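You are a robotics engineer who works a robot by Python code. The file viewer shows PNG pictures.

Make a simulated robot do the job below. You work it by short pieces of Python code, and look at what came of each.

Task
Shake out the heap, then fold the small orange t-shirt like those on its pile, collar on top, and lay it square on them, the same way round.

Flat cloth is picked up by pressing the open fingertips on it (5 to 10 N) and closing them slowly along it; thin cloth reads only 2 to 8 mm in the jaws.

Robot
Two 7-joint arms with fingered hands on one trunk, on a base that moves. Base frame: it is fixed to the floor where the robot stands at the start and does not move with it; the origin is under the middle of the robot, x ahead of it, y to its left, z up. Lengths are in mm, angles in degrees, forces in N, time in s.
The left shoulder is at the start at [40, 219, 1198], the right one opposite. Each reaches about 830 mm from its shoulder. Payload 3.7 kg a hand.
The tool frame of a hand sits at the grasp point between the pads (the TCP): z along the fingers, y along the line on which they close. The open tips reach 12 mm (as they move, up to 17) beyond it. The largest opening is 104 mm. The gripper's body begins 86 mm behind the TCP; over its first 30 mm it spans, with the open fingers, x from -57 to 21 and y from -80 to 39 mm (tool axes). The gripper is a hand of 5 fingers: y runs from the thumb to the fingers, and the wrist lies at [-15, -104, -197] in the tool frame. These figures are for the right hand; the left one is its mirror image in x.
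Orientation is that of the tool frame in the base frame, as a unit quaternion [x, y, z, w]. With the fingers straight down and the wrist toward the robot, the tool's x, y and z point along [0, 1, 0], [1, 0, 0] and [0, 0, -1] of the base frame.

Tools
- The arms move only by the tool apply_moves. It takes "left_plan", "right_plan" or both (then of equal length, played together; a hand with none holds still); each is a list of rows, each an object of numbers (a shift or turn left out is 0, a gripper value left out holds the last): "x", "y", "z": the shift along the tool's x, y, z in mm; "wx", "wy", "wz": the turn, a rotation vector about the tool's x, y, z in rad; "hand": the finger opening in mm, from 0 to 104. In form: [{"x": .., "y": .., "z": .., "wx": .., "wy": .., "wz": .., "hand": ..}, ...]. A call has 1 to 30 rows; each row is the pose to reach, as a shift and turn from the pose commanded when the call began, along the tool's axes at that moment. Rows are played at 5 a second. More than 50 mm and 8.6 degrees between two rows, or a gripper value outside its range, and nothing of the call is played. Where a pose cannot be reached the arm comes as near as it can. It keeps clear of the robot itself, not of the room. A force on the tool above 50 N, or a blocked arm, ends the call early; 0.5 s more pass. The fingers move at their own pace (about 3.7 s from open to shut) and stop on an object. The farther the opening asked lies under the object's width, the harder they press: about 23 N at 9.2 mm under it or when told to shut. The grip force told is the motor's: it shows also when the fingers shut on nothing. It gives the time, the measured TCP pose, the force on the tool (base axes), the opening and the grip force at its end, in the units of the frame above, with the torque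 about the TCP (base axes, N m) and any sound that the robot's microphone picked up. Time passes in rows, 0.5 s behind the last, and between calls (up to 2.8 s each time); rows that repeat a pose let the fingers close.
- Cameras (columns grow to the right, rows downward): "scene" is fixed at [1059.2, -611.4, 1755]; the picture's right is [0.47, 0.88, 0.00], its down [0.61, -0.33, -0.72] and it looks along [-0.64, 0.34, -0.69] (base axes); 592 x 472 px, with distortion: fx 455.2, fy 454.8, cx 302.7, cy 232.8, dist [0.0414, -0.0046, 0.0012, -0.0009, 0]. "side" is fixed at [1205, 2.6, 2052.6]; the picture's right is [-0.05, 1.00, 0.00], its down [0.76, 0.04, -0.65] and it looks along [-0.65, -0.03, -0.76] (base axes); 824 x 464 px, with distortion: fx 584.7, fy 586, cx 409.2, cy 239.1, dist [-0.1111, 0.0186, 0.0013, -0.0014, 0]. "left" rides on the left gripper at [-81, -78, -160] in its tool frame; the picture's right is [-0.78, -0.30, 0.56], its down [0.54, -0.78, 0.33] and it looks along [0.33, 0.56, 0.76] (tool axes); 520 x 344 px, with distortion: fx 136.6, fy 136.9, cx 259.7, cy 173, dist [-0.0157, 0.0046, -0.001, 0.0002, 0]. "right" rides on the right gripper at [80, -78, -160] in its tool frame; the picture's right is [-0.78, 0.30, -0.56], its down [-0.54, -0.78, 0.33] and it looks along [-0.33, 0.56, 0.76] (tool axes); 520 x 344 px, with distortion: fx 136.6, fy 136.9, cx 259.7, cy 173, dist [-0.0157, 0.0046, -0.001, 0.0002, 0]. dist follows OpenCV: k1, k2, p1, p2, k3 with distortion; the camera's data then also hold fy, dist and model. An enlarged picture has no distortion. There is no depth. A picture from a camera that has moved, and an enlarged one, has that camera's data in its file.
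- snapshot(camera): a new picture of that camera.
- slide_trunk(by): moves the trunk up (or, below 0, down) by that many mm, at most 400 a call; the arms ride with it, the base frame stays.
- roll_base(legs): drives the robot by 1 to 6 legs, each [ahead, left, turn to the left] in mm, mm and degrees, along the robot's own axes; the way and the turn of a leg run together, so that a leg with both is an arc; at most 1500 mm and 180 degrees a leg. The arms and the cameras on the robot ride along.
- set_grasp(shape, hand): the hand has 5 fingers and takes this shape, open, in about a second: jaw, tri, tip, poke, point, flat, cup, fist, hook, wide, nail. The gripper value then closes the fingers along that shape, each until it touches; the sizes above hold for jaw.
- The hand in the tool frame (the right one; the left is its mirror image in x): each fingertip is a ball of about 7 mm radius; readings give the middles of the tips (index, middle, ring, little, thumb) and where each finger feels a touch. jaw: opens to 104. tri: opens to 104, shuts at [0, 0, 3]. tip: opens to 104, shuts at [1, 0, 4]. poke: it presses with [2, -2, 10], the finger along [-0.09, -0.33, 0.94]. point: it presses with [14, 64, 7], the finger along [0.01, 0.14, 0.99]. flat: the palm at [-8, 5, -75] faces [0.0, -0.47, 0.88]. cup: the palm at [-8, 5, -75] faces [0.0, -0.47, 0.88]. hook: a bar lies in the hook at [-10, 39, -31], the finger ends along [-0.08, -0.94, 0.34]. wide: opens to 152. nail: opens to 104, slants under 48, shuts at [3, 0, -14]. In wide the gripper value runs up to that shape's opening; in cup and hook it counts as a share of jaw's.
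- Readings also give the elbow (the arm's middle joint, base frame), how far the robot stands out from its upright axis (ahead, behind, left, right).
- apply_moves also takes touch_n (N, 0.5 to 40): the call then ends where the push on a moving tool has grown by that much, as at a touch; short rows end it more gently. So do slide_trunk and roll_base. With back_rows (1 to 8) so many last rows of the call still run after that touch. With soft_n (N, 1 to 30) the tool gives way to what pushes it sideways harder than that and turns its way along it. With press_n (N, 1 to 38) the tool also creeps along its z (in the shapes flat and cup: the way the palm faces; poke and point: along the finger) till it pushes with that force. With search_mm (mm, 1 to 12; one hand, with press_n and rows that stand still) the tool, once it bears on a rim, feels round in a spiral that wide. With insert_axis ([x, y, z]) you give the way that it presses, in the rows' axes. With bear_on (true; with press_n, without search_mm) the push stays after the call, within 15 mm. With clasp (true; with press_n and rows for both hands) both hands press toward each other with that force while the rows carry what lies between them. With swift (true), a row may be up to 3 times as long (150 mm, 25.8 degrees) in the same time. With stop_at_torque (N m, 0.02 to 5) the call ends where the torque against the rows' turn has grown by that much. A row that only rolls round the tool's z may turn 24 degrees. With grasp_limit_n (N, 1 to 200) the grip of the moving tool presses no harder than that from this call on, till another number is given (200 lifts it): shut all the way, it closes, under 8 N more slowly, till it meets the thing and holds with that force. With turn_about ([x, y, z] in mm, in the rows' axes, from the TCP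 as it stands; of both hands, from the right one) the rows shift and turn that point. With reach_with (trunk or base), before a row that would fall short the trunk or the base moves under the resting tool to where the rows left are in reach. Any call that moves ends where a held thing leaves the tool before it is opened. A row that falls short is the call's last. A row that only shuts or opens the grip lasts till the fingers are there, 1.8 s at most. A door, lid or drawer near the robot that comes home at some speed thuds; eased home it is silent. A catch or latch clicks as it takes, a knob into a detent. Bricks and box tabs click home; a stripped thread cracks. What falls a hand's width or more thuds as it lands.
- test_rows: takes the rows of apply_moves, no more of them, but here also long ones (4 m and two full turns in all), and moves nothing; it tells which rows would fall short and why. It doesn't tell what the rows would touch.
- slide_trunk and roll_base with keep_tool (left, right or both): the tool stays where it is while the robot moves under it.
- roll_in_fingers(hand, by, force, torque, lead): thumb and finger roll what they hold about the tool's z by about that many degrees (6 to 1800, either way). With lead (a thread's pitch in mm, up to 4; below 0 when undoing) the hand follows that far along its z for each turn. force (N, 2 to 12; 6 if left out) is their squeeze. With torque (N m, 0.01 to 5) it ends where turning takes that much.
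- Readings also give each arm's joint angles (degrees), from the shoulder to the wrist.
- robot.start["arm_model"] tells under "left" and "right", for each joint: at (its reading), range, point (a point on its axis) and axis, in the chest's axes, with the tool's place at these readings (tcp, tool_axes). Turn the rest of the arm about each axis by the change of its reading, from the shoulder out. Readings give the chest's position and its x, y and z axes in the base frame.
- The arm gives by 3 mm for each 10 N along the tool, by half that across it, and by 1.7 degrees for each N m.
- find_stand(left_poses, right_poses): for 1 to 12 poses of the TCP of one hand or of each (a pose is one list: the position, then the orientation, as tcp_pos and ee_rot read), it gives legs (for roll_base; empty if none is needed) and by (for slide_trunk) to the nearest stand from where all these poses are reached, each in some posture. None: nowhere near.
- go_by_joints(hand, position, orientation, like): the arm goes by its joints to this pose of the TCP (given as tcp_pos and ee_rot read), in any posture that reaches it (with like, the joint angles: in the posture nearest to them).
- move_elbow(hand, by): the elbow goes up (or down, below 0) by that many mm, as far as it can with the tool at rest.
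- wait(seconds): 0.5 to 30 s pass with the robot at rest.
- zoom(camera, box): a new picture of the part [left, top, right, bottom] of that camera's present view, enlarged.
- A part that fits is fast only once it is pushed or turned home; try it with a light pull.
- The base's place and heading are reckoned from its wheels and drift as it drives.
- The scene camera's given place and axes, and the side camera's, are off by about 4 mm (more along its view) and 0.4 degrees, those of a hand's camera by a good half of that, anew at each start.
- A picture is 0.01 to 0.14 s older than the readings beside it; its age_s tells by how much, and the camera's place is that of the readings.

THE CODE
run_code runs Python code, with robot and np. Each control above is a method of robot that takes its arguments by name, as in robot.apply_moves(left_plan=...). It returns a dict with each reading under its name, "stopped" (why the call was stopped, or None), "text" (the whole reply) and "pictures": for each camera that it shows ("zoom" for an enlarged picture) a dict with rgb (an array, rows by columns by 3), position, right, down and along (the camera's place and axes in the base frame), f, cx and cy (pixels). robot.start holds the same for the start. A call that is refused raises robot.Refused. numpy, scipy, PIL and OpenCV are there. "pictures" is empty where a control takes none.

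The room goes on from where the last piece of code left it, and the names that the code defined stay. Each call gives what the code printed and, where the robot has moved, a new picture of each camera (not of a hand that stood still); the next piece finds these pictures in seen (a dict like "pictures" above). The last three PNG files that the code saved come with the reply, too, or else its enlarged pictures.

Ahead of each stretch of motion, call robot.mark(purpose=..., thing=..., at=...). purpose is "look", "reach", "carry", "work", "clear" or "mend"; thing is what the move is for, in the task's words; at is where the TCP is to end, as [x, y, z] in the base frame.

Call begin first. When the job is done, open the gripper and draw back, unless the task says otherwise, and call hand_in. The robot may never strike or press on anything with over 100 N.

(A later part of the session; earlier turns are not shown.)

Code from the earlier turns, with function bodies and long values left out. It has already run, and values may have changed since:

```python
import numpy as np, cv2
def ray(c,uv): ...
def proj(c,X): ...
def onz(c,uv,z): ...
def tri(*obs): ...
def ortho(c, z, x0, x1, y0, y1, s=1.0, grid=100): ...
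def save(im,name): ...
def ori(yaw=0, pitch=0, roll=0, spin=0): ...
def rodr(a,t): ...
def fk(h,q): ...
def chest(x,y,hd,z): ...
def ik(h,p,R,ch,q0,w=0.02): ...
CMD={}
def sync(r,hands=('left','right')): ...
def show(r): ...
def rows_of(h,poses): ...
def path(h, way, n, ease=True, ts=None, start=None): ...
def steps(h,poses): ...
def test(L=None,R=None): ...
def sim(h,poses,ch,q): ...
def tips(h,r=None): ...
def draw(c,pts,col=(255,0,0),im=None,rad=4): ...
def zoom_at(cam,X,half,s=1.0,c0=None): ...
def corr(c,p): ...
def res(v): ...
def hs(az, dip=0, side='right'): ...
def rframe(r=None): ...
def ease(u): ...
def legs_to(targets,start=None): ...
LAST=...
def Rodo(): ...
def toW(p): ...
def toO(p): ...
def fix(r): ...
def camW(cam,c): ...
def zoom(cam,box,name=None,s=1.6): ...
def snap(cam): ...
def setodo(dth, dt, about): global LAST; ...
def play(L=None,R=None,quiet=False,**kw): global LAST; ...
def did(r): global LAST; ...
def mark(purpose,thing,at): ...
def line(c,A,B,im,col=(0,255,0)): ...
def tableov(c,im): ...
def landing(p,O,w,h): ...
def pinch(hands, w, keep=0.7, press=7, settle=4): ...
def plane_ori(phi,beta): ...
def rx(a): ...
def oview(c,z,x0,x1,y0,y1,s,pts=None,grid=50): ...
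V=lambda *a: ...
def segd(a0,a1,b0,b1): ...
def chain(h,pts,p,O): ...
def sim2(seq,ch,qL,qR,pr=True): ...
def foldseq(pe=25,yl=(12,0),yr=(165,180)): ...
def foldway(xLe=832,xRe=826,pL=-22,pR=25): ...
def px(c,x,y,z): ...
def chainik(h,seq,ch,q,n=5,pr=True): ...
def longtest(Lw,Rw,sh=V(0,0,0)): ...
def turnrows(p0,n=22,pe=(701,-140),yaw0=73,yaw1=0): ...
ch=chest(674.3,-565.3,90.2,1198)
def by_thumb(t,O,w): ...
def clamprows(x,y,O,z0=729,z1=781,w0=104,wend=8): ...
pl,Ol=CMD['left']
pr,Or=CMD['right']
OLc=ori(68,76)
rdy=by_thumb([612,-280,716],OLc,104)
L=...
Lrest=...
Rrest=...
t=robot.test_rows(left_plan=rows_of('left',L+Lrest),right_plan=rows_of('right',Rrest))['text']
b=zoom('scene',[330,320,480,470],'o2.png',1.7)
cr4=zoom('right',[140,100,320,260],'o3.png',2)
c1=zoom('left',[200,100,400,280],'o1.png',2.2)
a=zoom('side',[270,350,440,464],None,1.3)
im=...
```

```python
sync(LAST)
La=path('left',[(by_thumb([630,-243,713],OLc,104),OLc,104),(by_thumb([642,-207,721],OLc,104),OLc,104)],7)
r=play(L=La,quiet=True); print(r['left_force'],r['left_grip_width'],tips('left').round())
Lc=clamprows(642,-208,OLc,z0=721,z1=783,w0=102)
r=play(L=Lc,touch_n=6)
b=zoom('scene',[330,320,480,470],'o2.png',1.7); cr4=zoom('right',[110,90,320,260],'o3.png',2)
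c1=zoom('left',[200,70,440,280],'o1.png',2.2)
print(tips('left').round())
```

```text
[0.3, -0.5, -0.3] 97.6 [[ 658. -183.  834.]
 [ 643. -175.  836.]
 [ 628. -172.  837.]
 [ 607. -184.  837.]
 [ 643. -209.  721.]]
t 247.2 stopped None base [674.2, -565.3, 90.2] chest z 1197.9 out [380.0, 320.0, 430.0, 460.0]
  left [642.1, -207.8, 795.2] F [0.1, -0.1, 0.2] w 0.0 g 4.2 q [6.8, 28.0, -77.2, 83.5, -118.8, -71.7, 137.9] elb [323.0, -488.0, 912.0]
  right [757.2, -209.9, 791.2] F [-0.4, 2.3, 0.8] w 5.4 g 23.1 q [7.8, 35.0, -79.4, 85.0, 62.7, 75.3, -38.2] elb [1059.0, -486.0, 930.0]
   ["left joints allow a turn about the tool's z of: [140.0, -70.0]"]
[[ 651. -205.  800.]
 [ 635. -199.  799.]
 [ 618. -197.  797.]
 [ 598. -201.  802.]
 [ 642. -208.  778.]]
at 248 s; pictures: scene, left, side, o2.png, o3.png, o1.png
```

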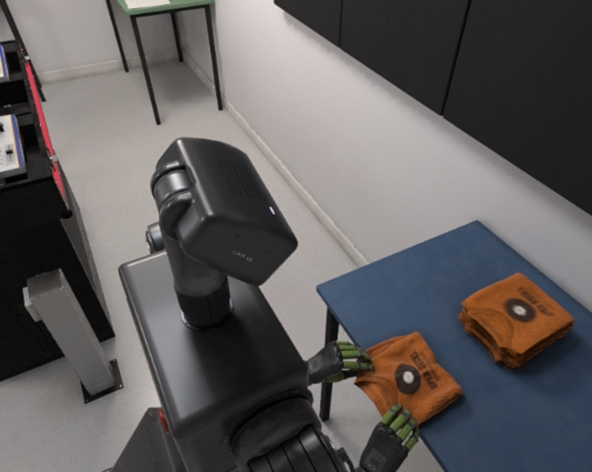

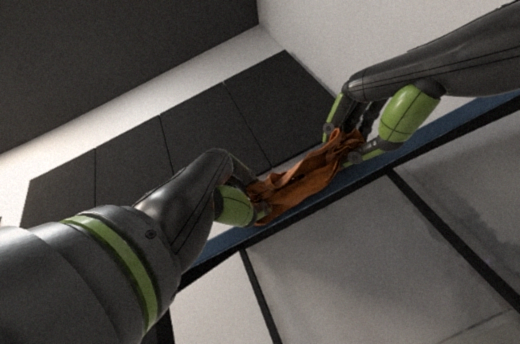

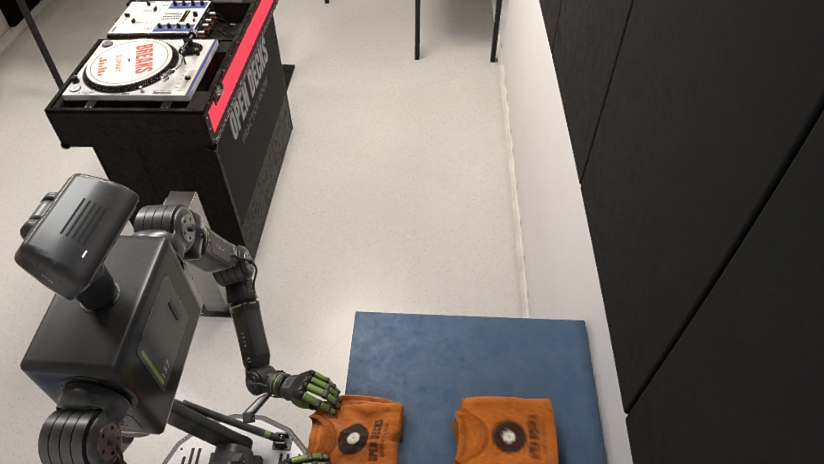

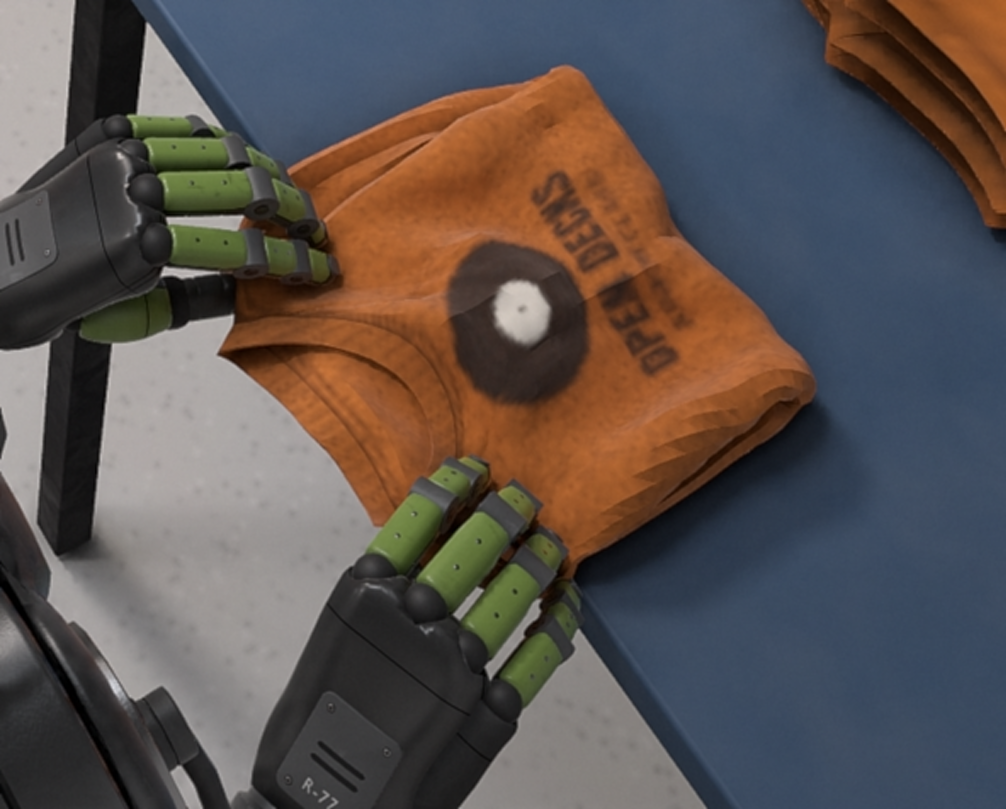

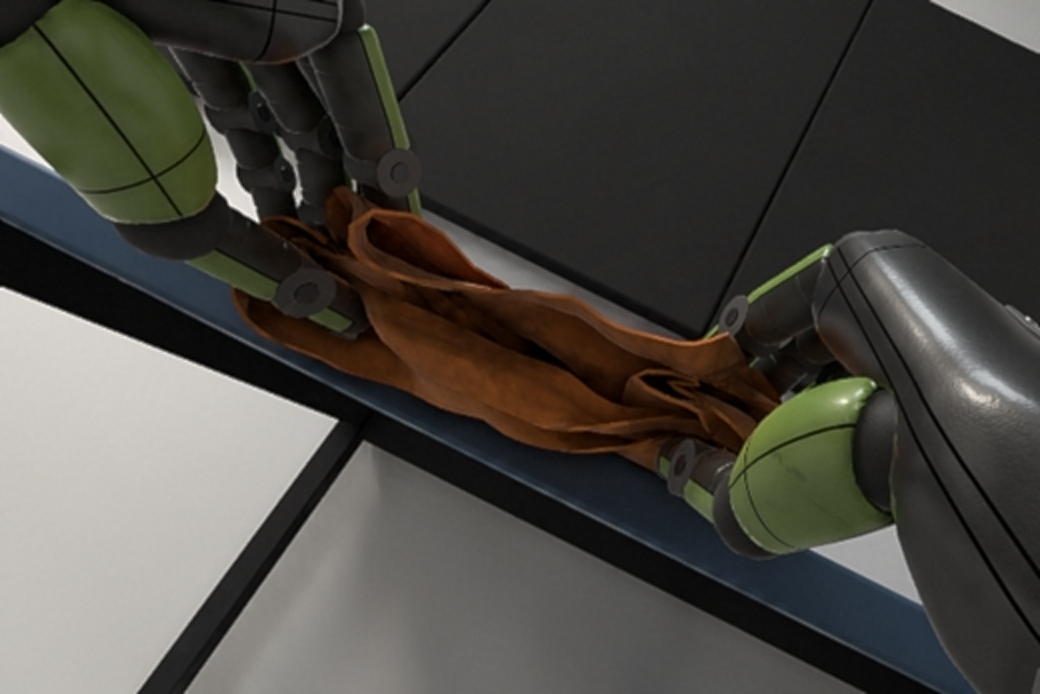

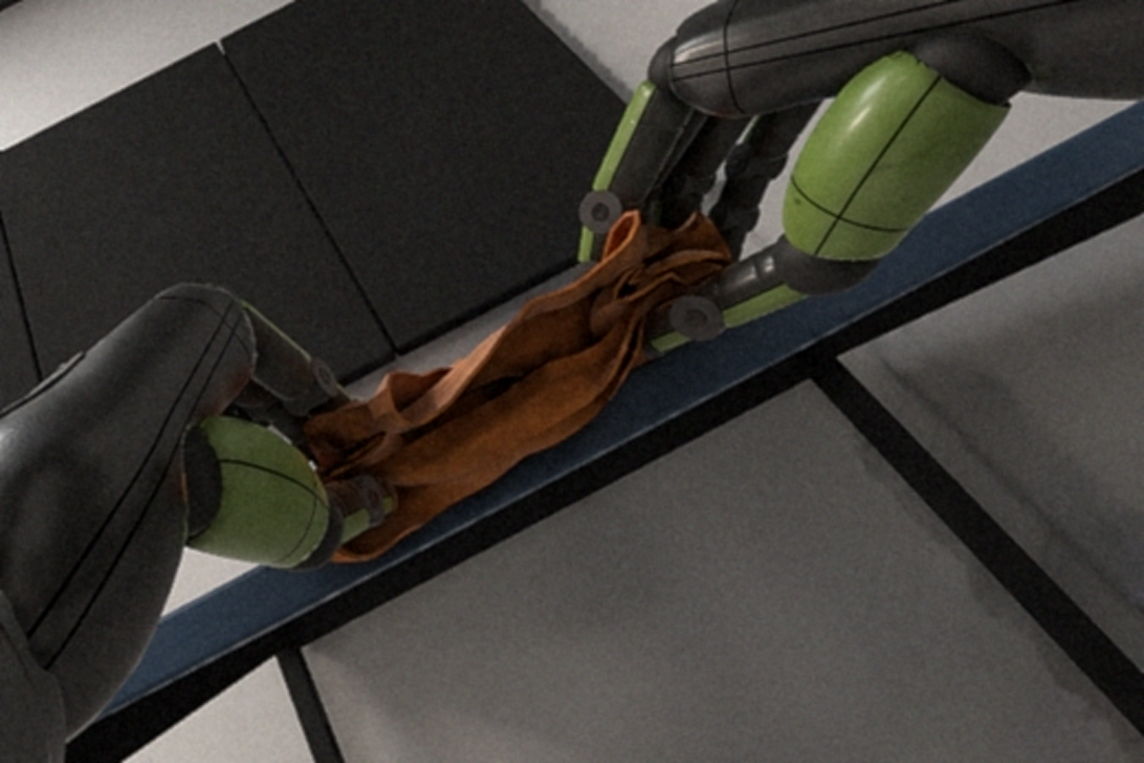

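```python
r=did(robot.wait(seconds=0.5))
pl,Ol=CMD['left']; pr,Or=CMD['right']
a=zoom('side',[270,350,580,464],None,1.3)
save(oview(a,800,570,770,-290,0,3),'o1.png'); save(oview(a,847,570,790,20,320,3),'o2.png')
b=zoom('scene',[440,255,590,385],None,1.7); save(oview(b,847,570,830,20,320,3),'o3.png')
```

```text
t 248.4 stopped None base [674.2, -565.3, 90.2] chest z 1197.9 out [380.0, 320.0, 430.0, 460.0]
  left [641.9, -207.6, 795.3] F [0.2, -0.2, 0.3] w 0.0 g 23.6 q [6.8, 28.1, -77.2, 83.5, -118.8, -71.7, 138.0] elb [323.0, -488.0, 912.0]
  right [757.1, -209.9, 791.2] F [-0.2, 2.4, 0.8] w 5.4 g 22.9 q [7.8, 35.0, -79.4, 85.0, 62.7, 75.3, -38.2] elb [1059.0, -486.0, 930.0]
at 249 s; pictures: scene, side, o1.png, o2.png, o3.png
```

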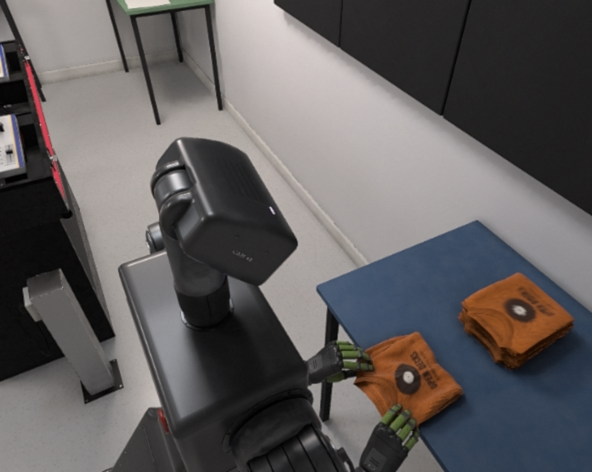

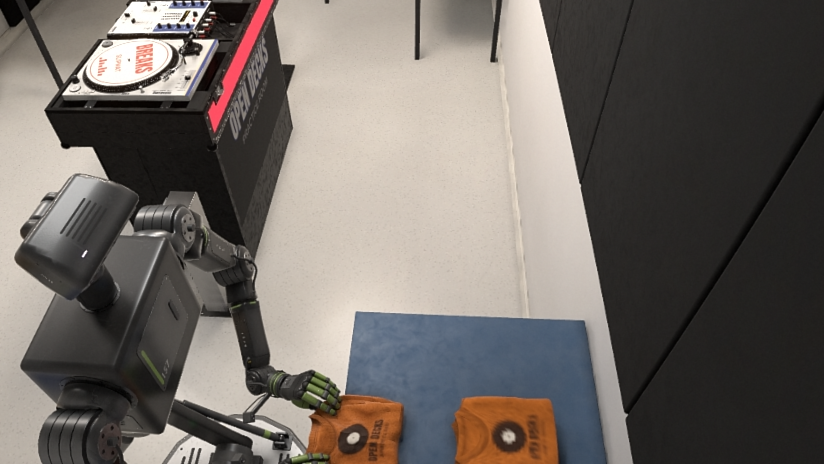

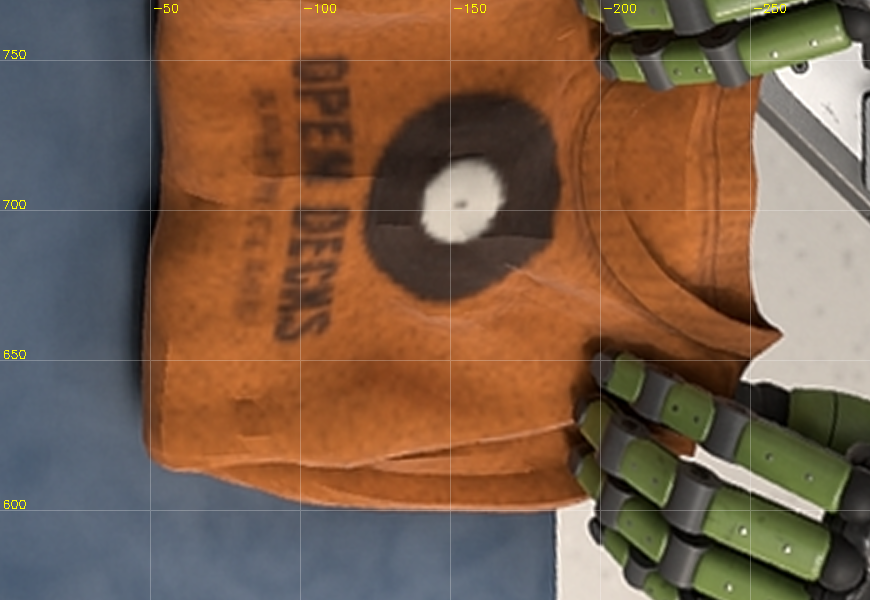

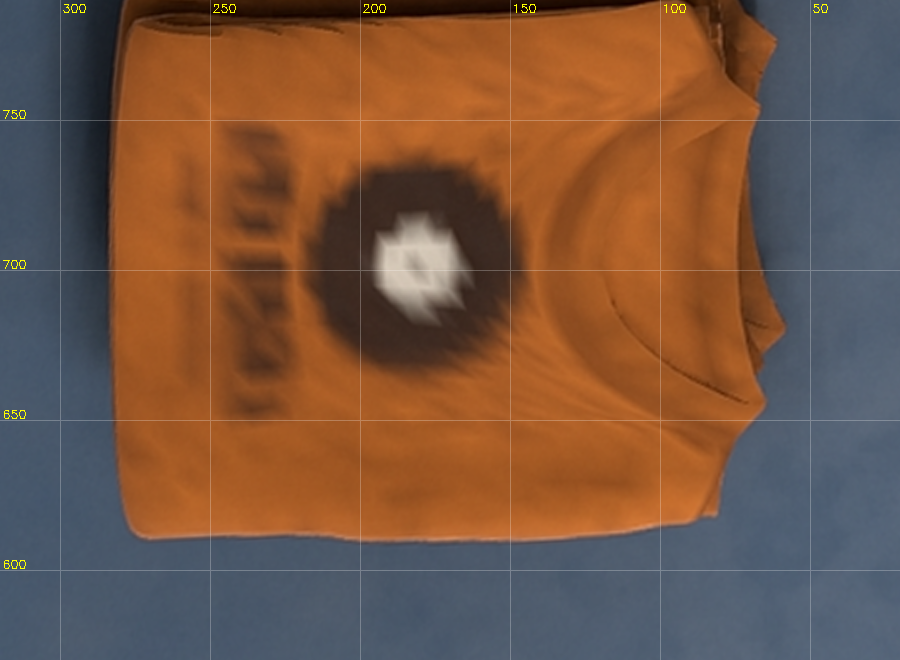

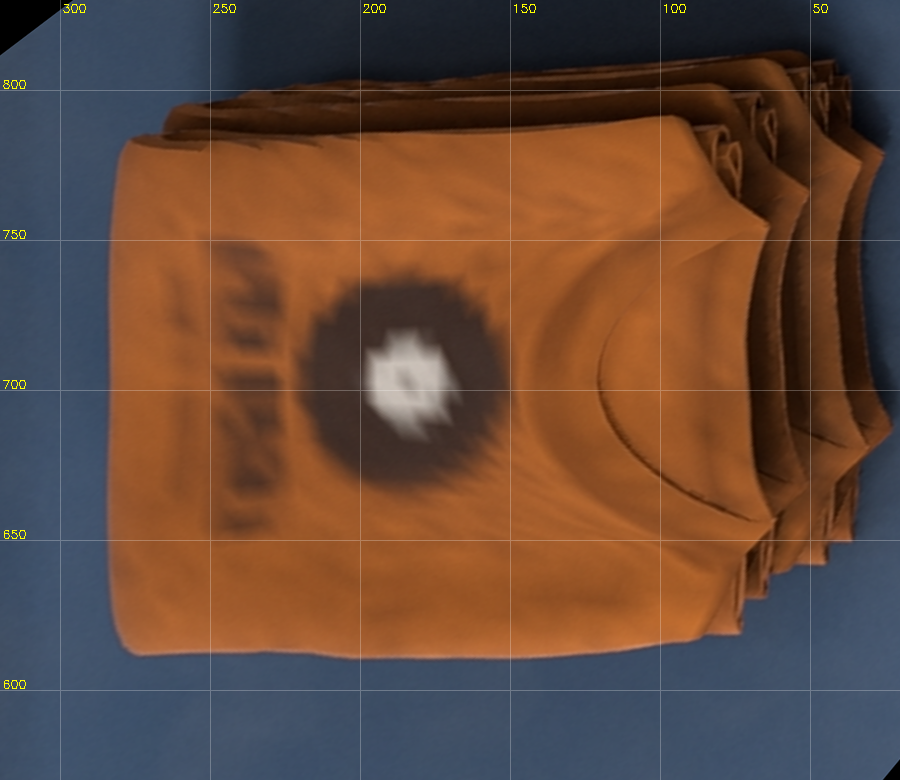

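```python
def two(way,n,ts=None):
    # way: (y, z, pitch, g) of the pair; each hand keeps its own offsets
    Lw=[(V(642,y+1,z+4),ori(68,p),g) for y,z,p,g in way]; Rw=[(V(759,y-1,z-2),ori(112,p),g) for y,z,p,g in way]
    return path('left',Lw,n,ts=ts),path('right',Rw,n,ts=ts)
L,R=two([(-190,865,72,0),(-135,955,68,0),(-45,1022,65,0),(90,1036,64,0),(205,1030,64,0)],26)
print(steps('left',L),steps('right',R))
t=robot.test_rows(left_plan=rows_of('left',L),right_plan=rows_of('right',R))['text'].split('\n')[0]; print(t)
if t.startswith('every'):
    mark('carry','small orange t-shirt (onto its pile)',[700,120,868])
    r=play(L=L,R=R)
    b=zoom('scene',[420,200,592,385],'o2.png',1.7); cr4=zoom('right',[90,90,340,344],'o3.png',2); a=zoom('side',[400,320,600,464],'o1.png',1.3)
```

```text
(np.float64(28.2), np.float64(1.1)) (np.float64(28.1), np.float64(1.0))
every row is in reach
t 255.6 stopped None base [674.2, -565.3, 90.2] chest z 1197.9 out [800.0, 320.0, 280.0, 390.0]
  left [639.0, 206.2, 1032.8] F [0.9, -0.4, -0.1] w 0.0 g 23.0 q [46.2, -3.9, -12.6, 54.6, -78.1, 8.6, 86.6] elb [480.0, -285.0, 994.0]
  right [758.8, 205.7, 1026.0] F [-1.4, 1.9, -0.2] w 2.9 g 23.0 q [56.8, 19.0, -56.1, 56.3, 79.0, 13.7, -26.5] elb [981.0, -264.0, 1041.0]
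   ["left joints allow a turn about the tool's z of: [80.0, -70.0]", "right joints allow a turn about the tool's z of: [0.0, -80.0]"]
at 256 s; pictures: scene, right, left, side, o2.png, o3.png, o1.png
```

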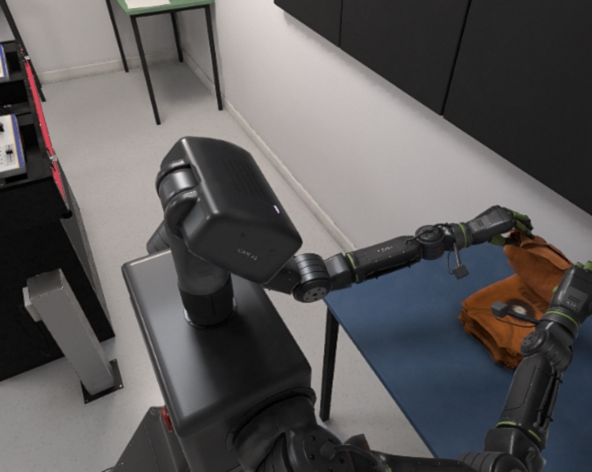

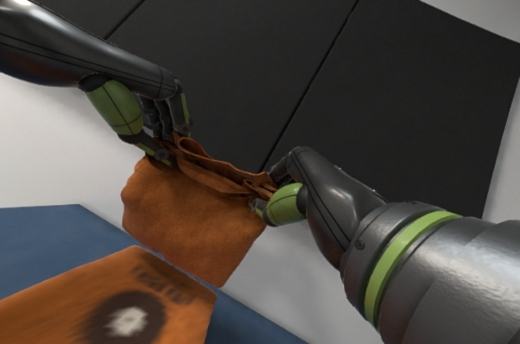

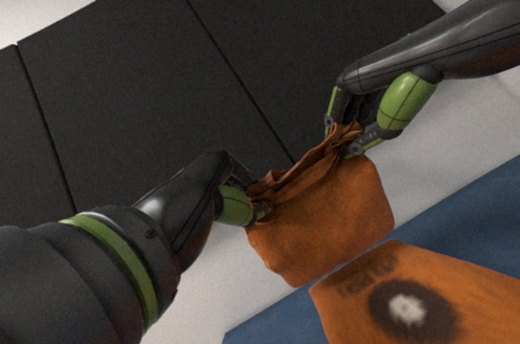

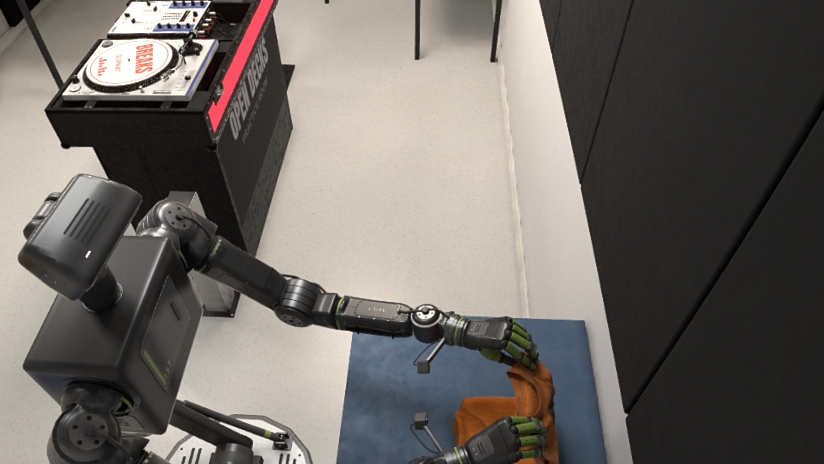

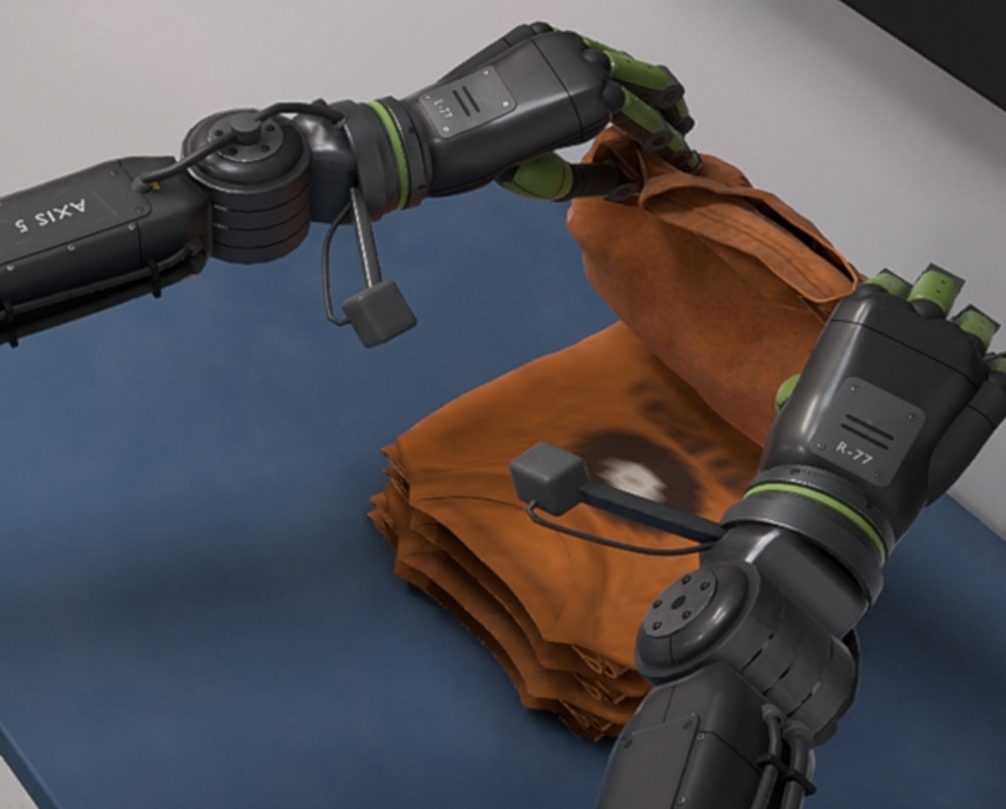

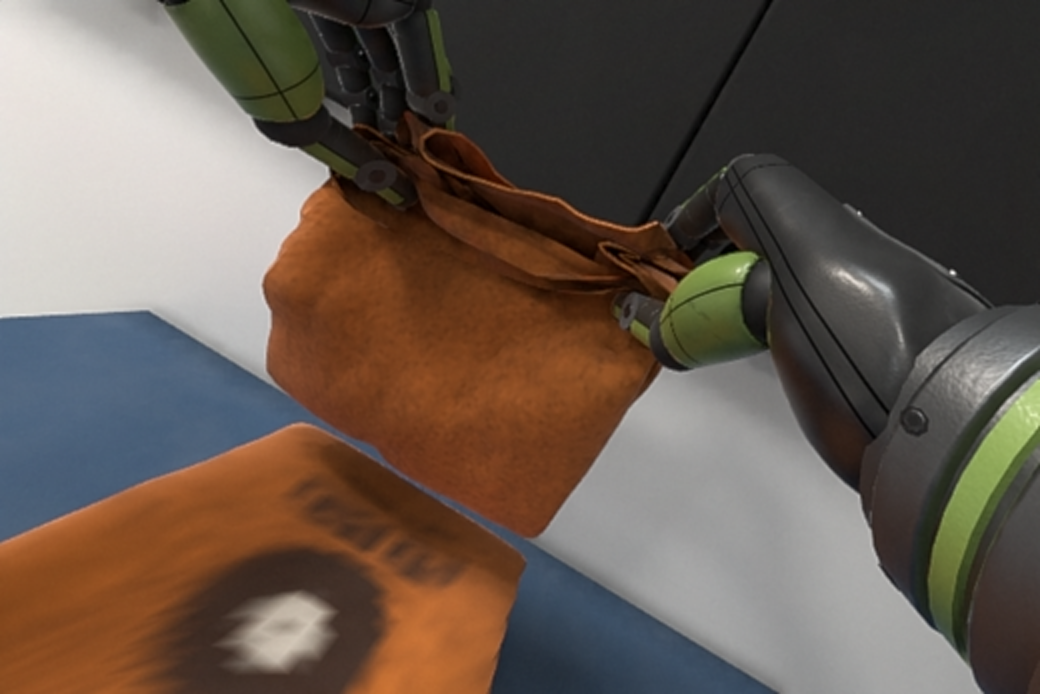

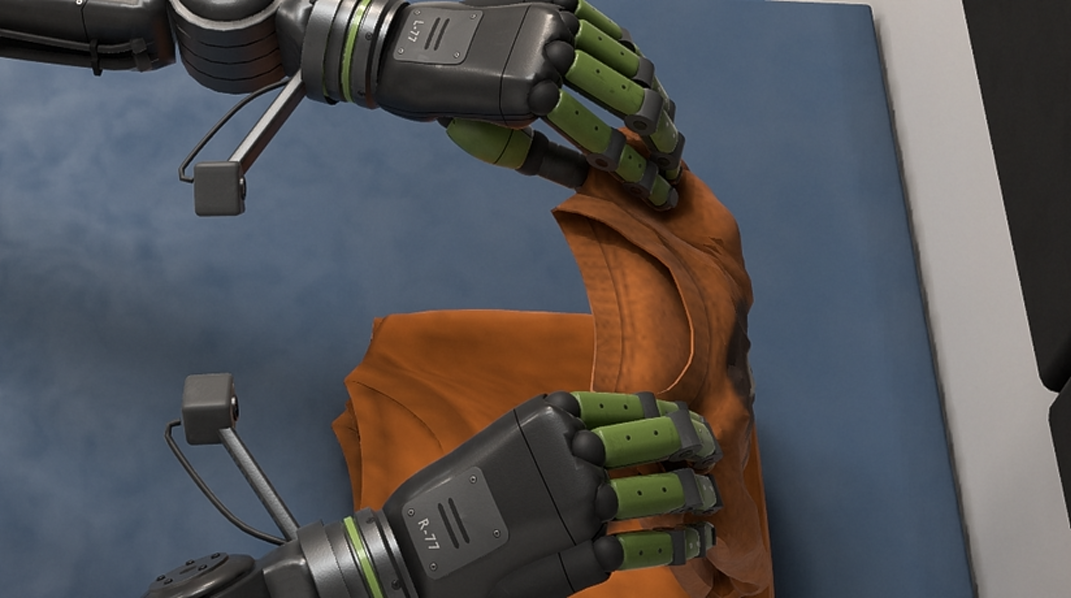

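```python
c1=zoom('left',[200,100,450,344],'o1.png',2.2)
im=cr4['rgb'].copy()
for u,col in (((537,538),(0,255,0)),((270,375),(255,255,0))):
    r_=ray(cr4,u); P=[np.array(cr4['position'])+r_*((z-cr4['position'][2])/r_[2]) for z in range(850,910,10)]
    print(np.round(P).tolist())
    im1=draw(c1,P,col,im1 if col!=(0,255,0) else None,4)
save(im1,'o1.png')
print(proj(c1,np.array([[612,280,845],[786,280,845]])).round(),proj(cr4,np.array([[612,280,845],[786,280,845]])).round())
```

```text
[[787.0, 295.0, 850.0], [784.0, 279.0, 860.0], [782.0, 263.0, 870.0], [780.0, 247.0, 880.0], [778.0, 231.0, 890.0], [776.0, 215.0, 900.0]]
[[571.0, 290.0, 850.0], [581.0, 274.0, 860.0], [591.0, 258.0, 870.0], [602.0, 243.0, 880.0], [612.0, 227.0, 890.0], [622.0, 211.0, 900.0]]
[[512. 622.]
 [774. 457.]] [[302. 418.]
 [527. 561.]]
at 256 s; pictures: o1.png
```

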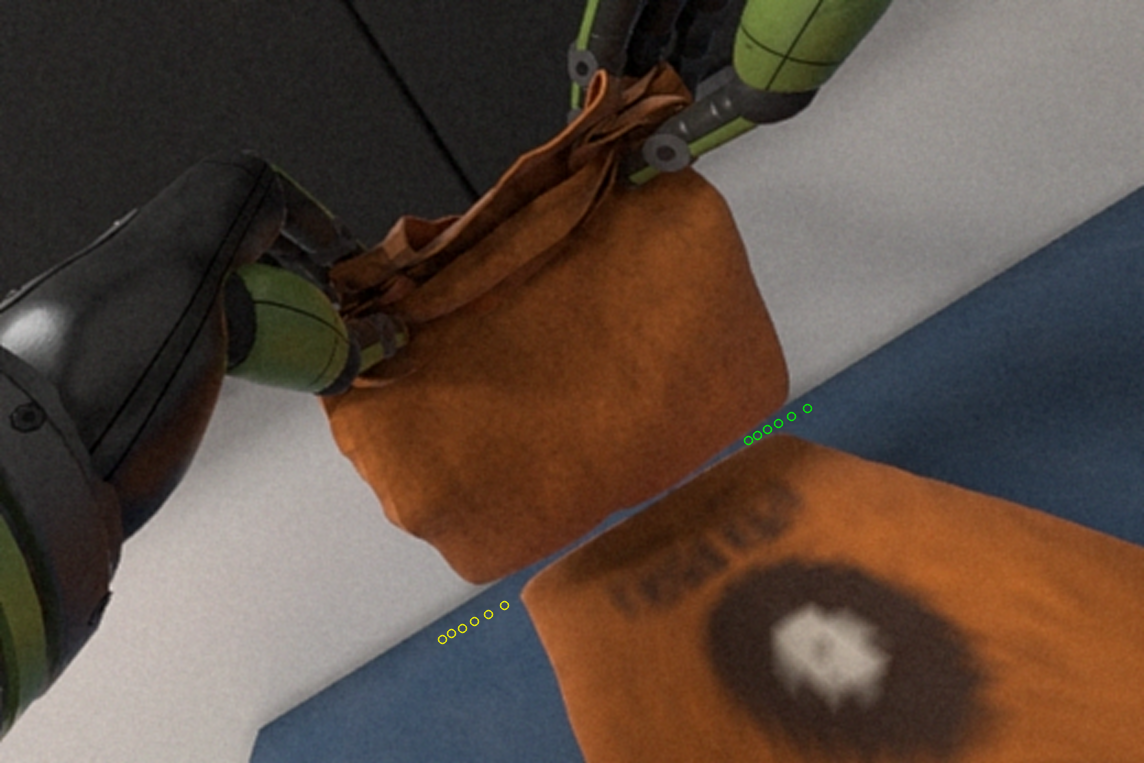

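```python
L,R=two([(220,1004,64,0),(190,978,61,0),(160,948,58,0),(138,915,55,0),(125,887,52,0),(120,874,51,0)],22,ts=[0.2,0.38,0.55,0.72,0.88,1])
t=robot.test_rows(left_plan=rows_of('left',L),right_plan=rows_of('right',R))['text'].split('\n')[0]; print(t)
if t.startswith('every'):
    r=play(L=L,R=R)
    b=zoom('scene',[430,230,592,385],'o2.png',1.7); cr4=zoom('right',[90,90,340,300],'o3.png',2); a=zoom('side',[420,360,590,464],None,1.3)
    save(oview(a,868,570,800,20,320,3.3),'o1.png')
    print(tips('left').round(),tips('right').round())
```

```text
every row is in reach
t 261.4 stopped None base [674.2, -565.3, 90.2] chest z 1198.9 out [720.0, 320.0, 330.0, 390.0]
  left [640.1, 120.9, 876.8] F [1.5, -0.9, 0.2] w 0.0 g 22.9 q [32.0, 8.3, -34.3, 66.0, -48.5, -5.4, 72.3] elb [420.0, -345.0, 941.0]
  right [759.3, 120.6, 870.6] F [-1.9, 1.7, 0.3] w 2.9 g 22.4 q [35.7, 19.8, -45.6, 67.2, 100.1, 8.3, -61.7] elb [987.0, -338.0, 961.0]
   ["left joints allow a turn about the tool's z of: [300.0, -40.0]", "right joints allow a turn about the tool's z of: [330.0, 0.0]"]
[[647. 127. 879.]
 [633. 131. 879.]
 [614. 132. 876.]
 [598. 129. 886.]
 [638. 116. 865.]] [[755. 130. 876.]
 [766. 131. 873.]
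 [784. 134. 872.]
 [802. 130. 881.]
 [759. 117. 863.]]
at 262 s; pictures: scene, right, left, side, o2.png, o3.png, o1.png
```

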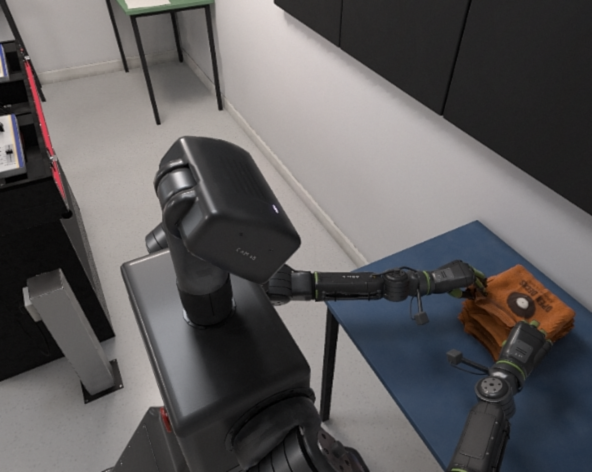

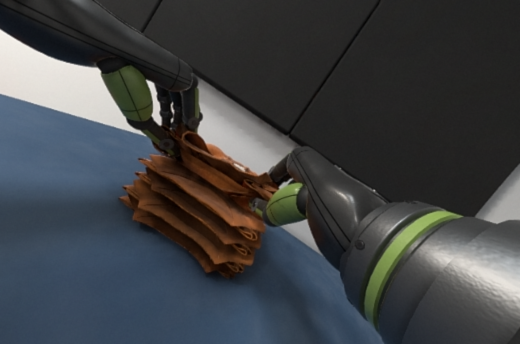

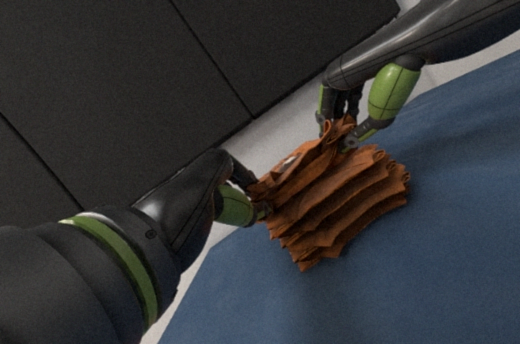

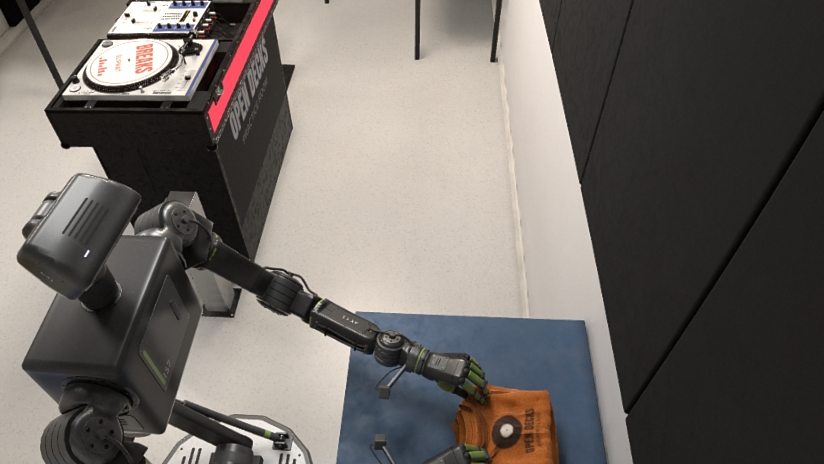

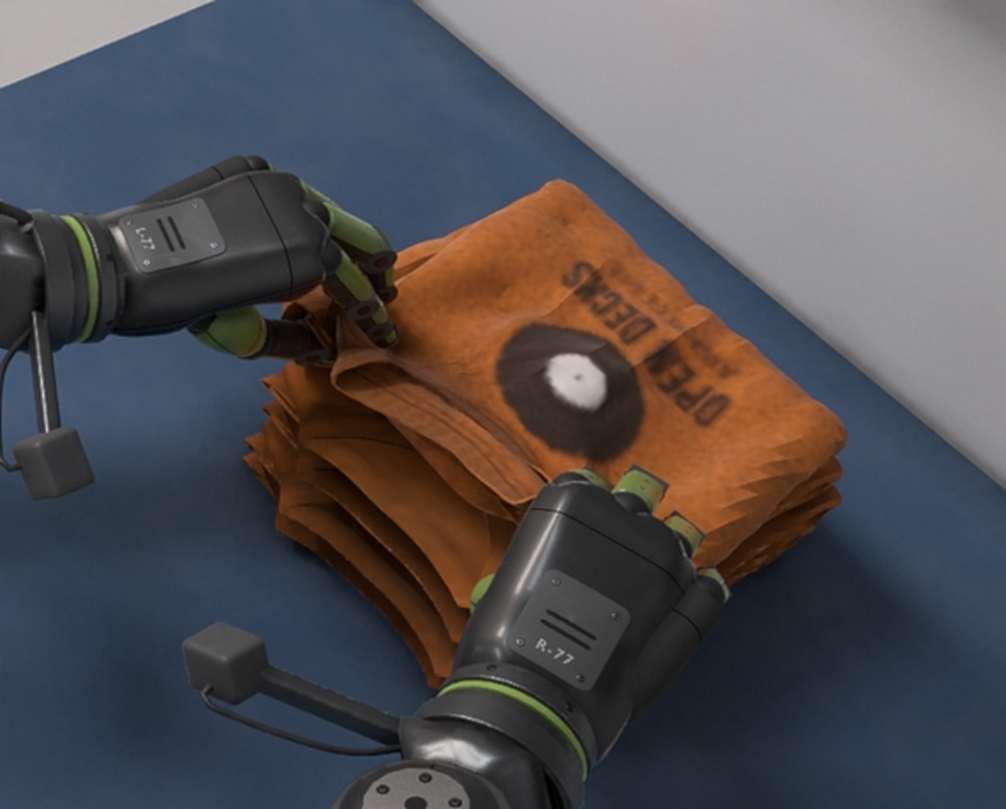

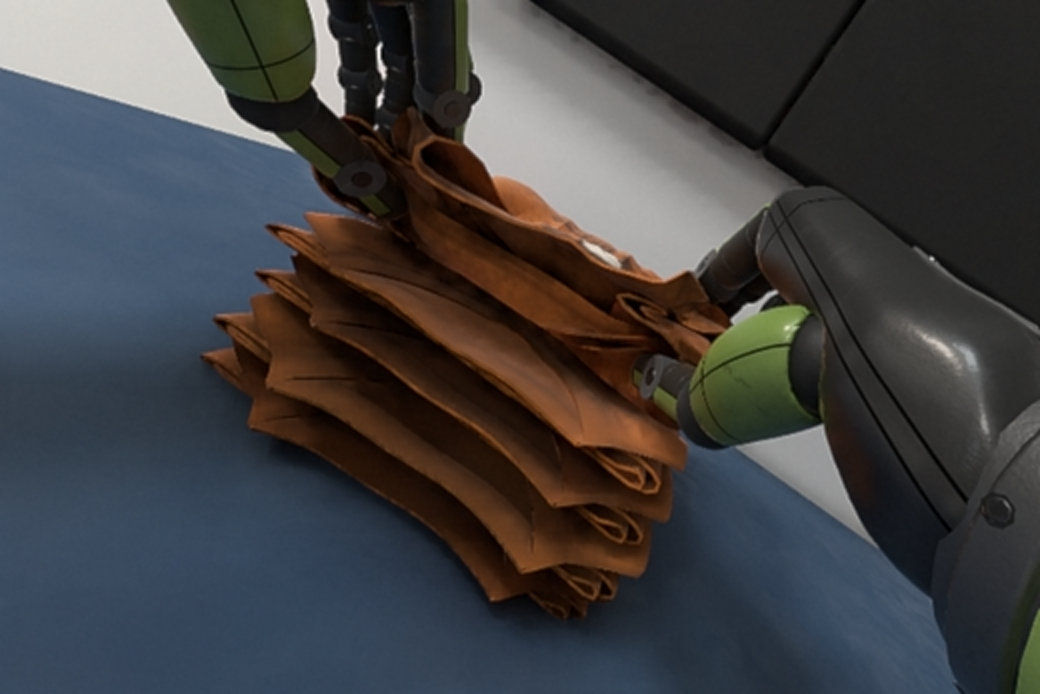

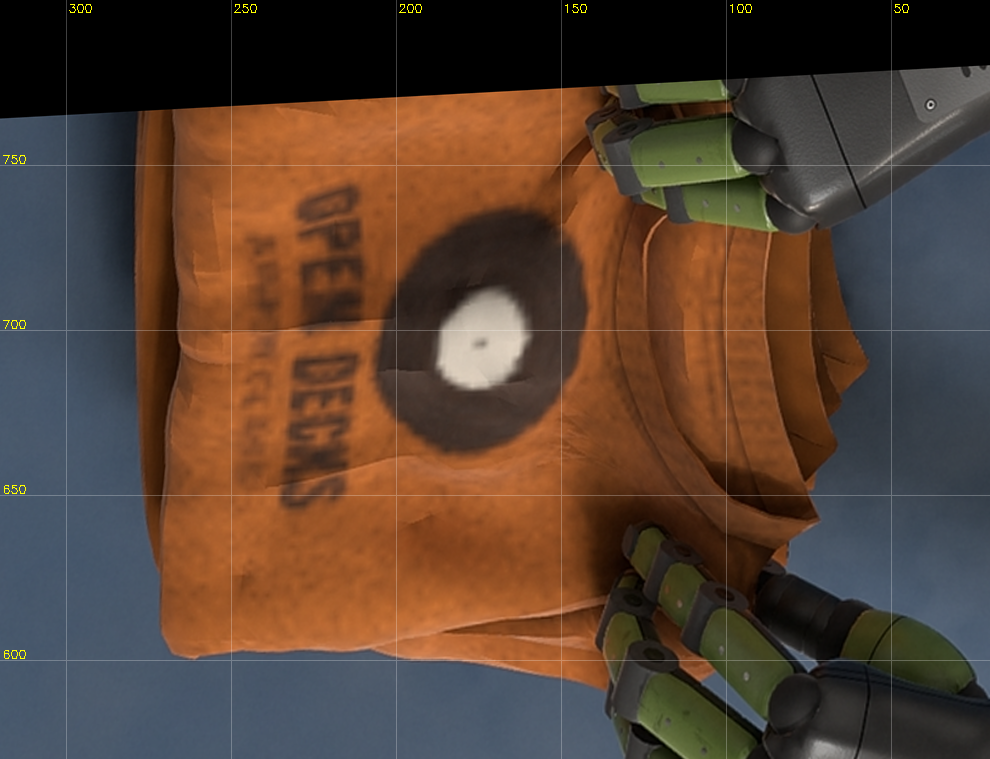

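```python
a=zoom('side',[430,370,580,464],'o2.png',1.4)
pilebox=np.array([[612,282,847],[786,282,847],[791,88,847],[755,65,847],[656,63,847],[616,86,847]],float)
def poly(im,c,P,col):
    uv=proj(c,P).round().astype(np.int32); cv2.polylines(im,[uv],True,col,1,cv2.LINE_AA); return im
P2=pilebox+[0,0,20]
save(poly(poly(b['rgb'].copy(),b,pilebox,(0,255,0)),b,P2,(0,255,255)),'o1.png')
save(poly(poly(a['rgb'].copy(),a,pilebox,(0,255,0)),a,P2,(0,255,255)),'o2.png')
c1=zoom('left',[200,100,440,290],'o3.png',2.2)
```

```text
at 267 s; pictures: o1.png, o2.png, o3.png
```

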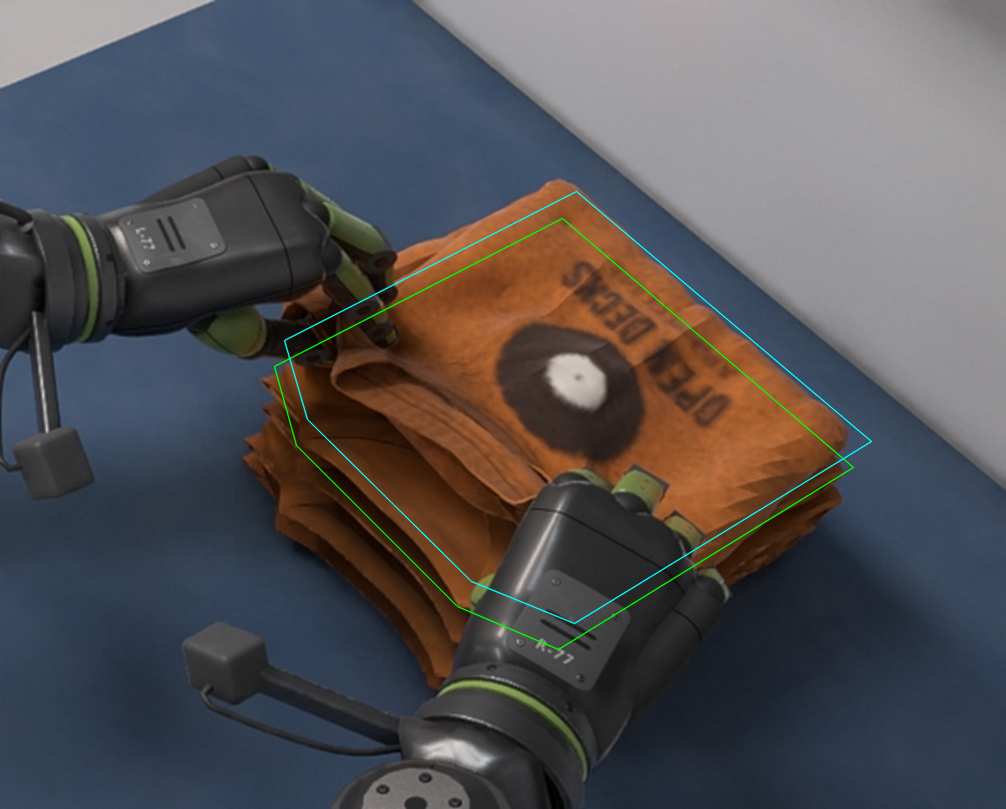

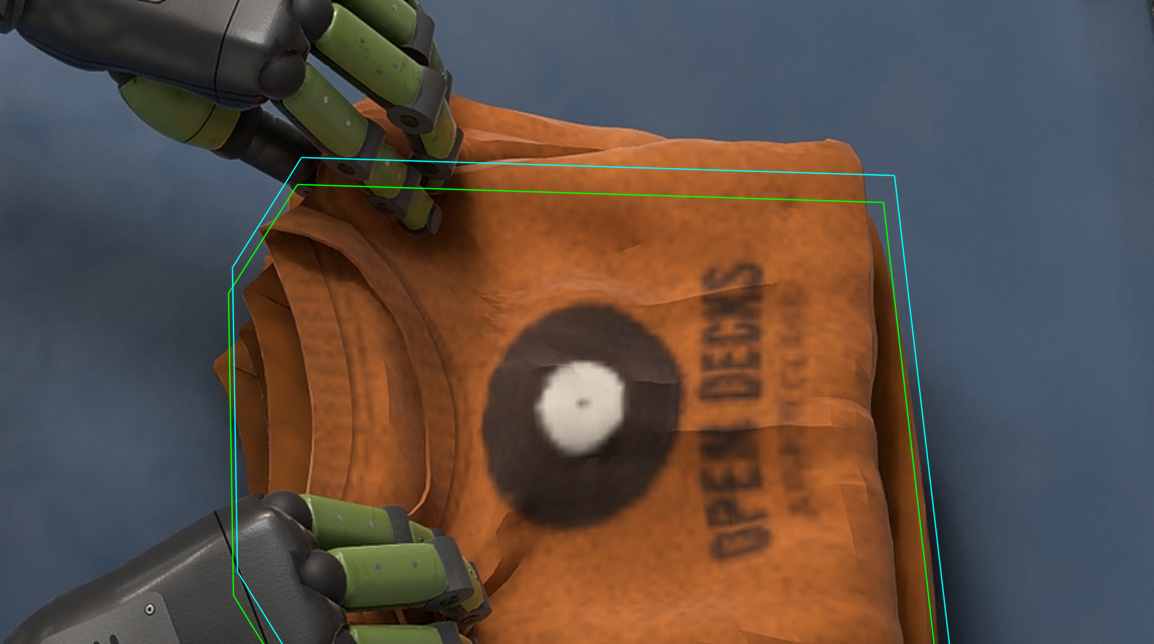

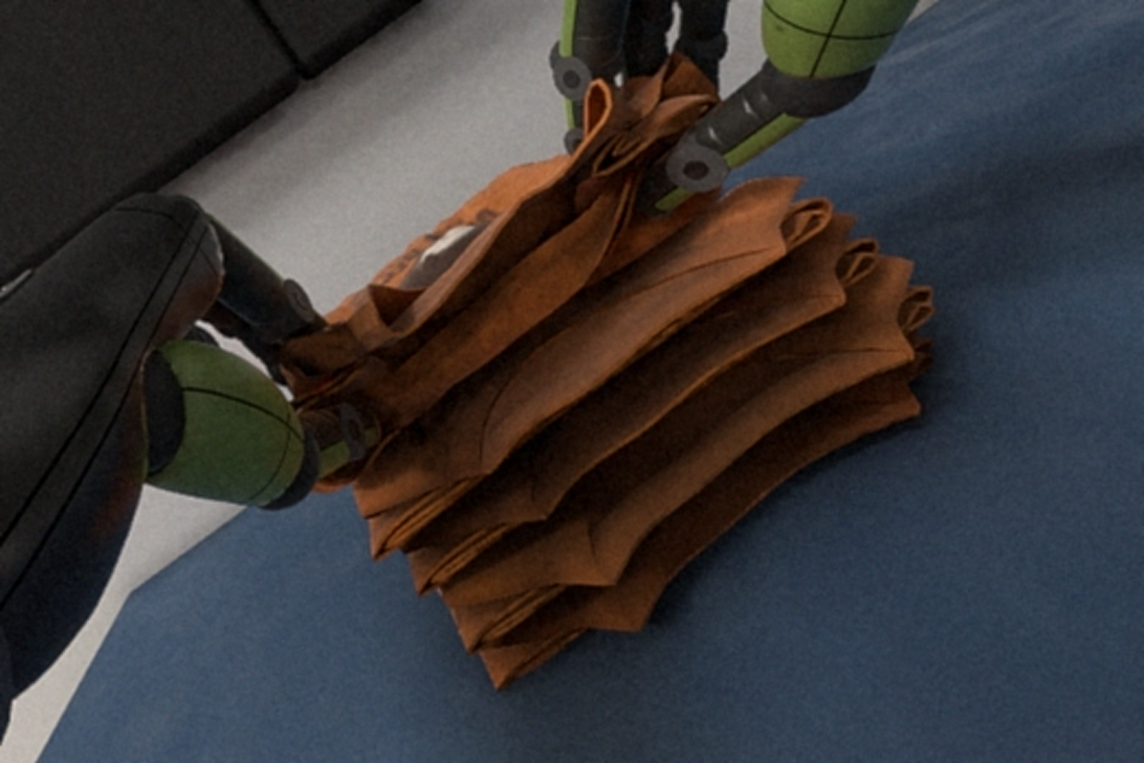

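```python
sync(LAST); pl,Ol=CMD['left']; pr,Or=CMD['right']
way=[V(8,9,22),V(18,19,24),V(16,11,6),V(12,3,-3)]
L=path('left',[(pl+w+V(1,0,0),Ol,0) for w in way],10); R=path('right',[(pr+w-V(1,0,0),Or,0) for w in way],10)
mark('carry','small orange t-shirt (square it on the pile)',R[-1][0])
r=play(L=L,R=R)
b=zoom('scene',[430,230,592,385],None,1.7); a=zoom('side',[430,370,580,464],None,1.4)
save(poly(poly(b['rgb'].copy(),b,pilebox,(0,255,0)),b,P2,(0,255,255)),'o1.png')
save(poly(poly(a['rgb'].copy(),a,pilebox,(0,255,0)),a,P2,(0,255,255)),'o2.png')
cr4=zoom('right',[90,90,340,300],'o3.png',2)
```

```text
t 269.1 stopped None base [674.2, -565.3, 90.2] chest z 1198.0 out [720.0, 320.0, 310.0, 350.0]
  left [653.9, 124.0, 874.3] F [0.5, -0.7, 0.6] w 0.0 g 22.6 q [32.4, 5.5, -33.1, 63.7, -53.8, -4.9, 75.1] elb [435.0, -341.0, 940.0]
  right [769.6, 122.6, 868.0] F [-0.8, 1.8, 0.4] w 2.9 g 22.8 q [29.2, 11.7, -25.7, 66.3, 94.4, -4.3, -72.5] elb [949.0, -358.0, 935.0]
   ["left joints allow a turn about the tool's z of: [310.0, -30.0]", "right joints allow a turn about the tool's z of: [130.0, -290.0]"]
at 270 s; pictures: scene, right, left, side, o1.png, o2.png, o3.png
```

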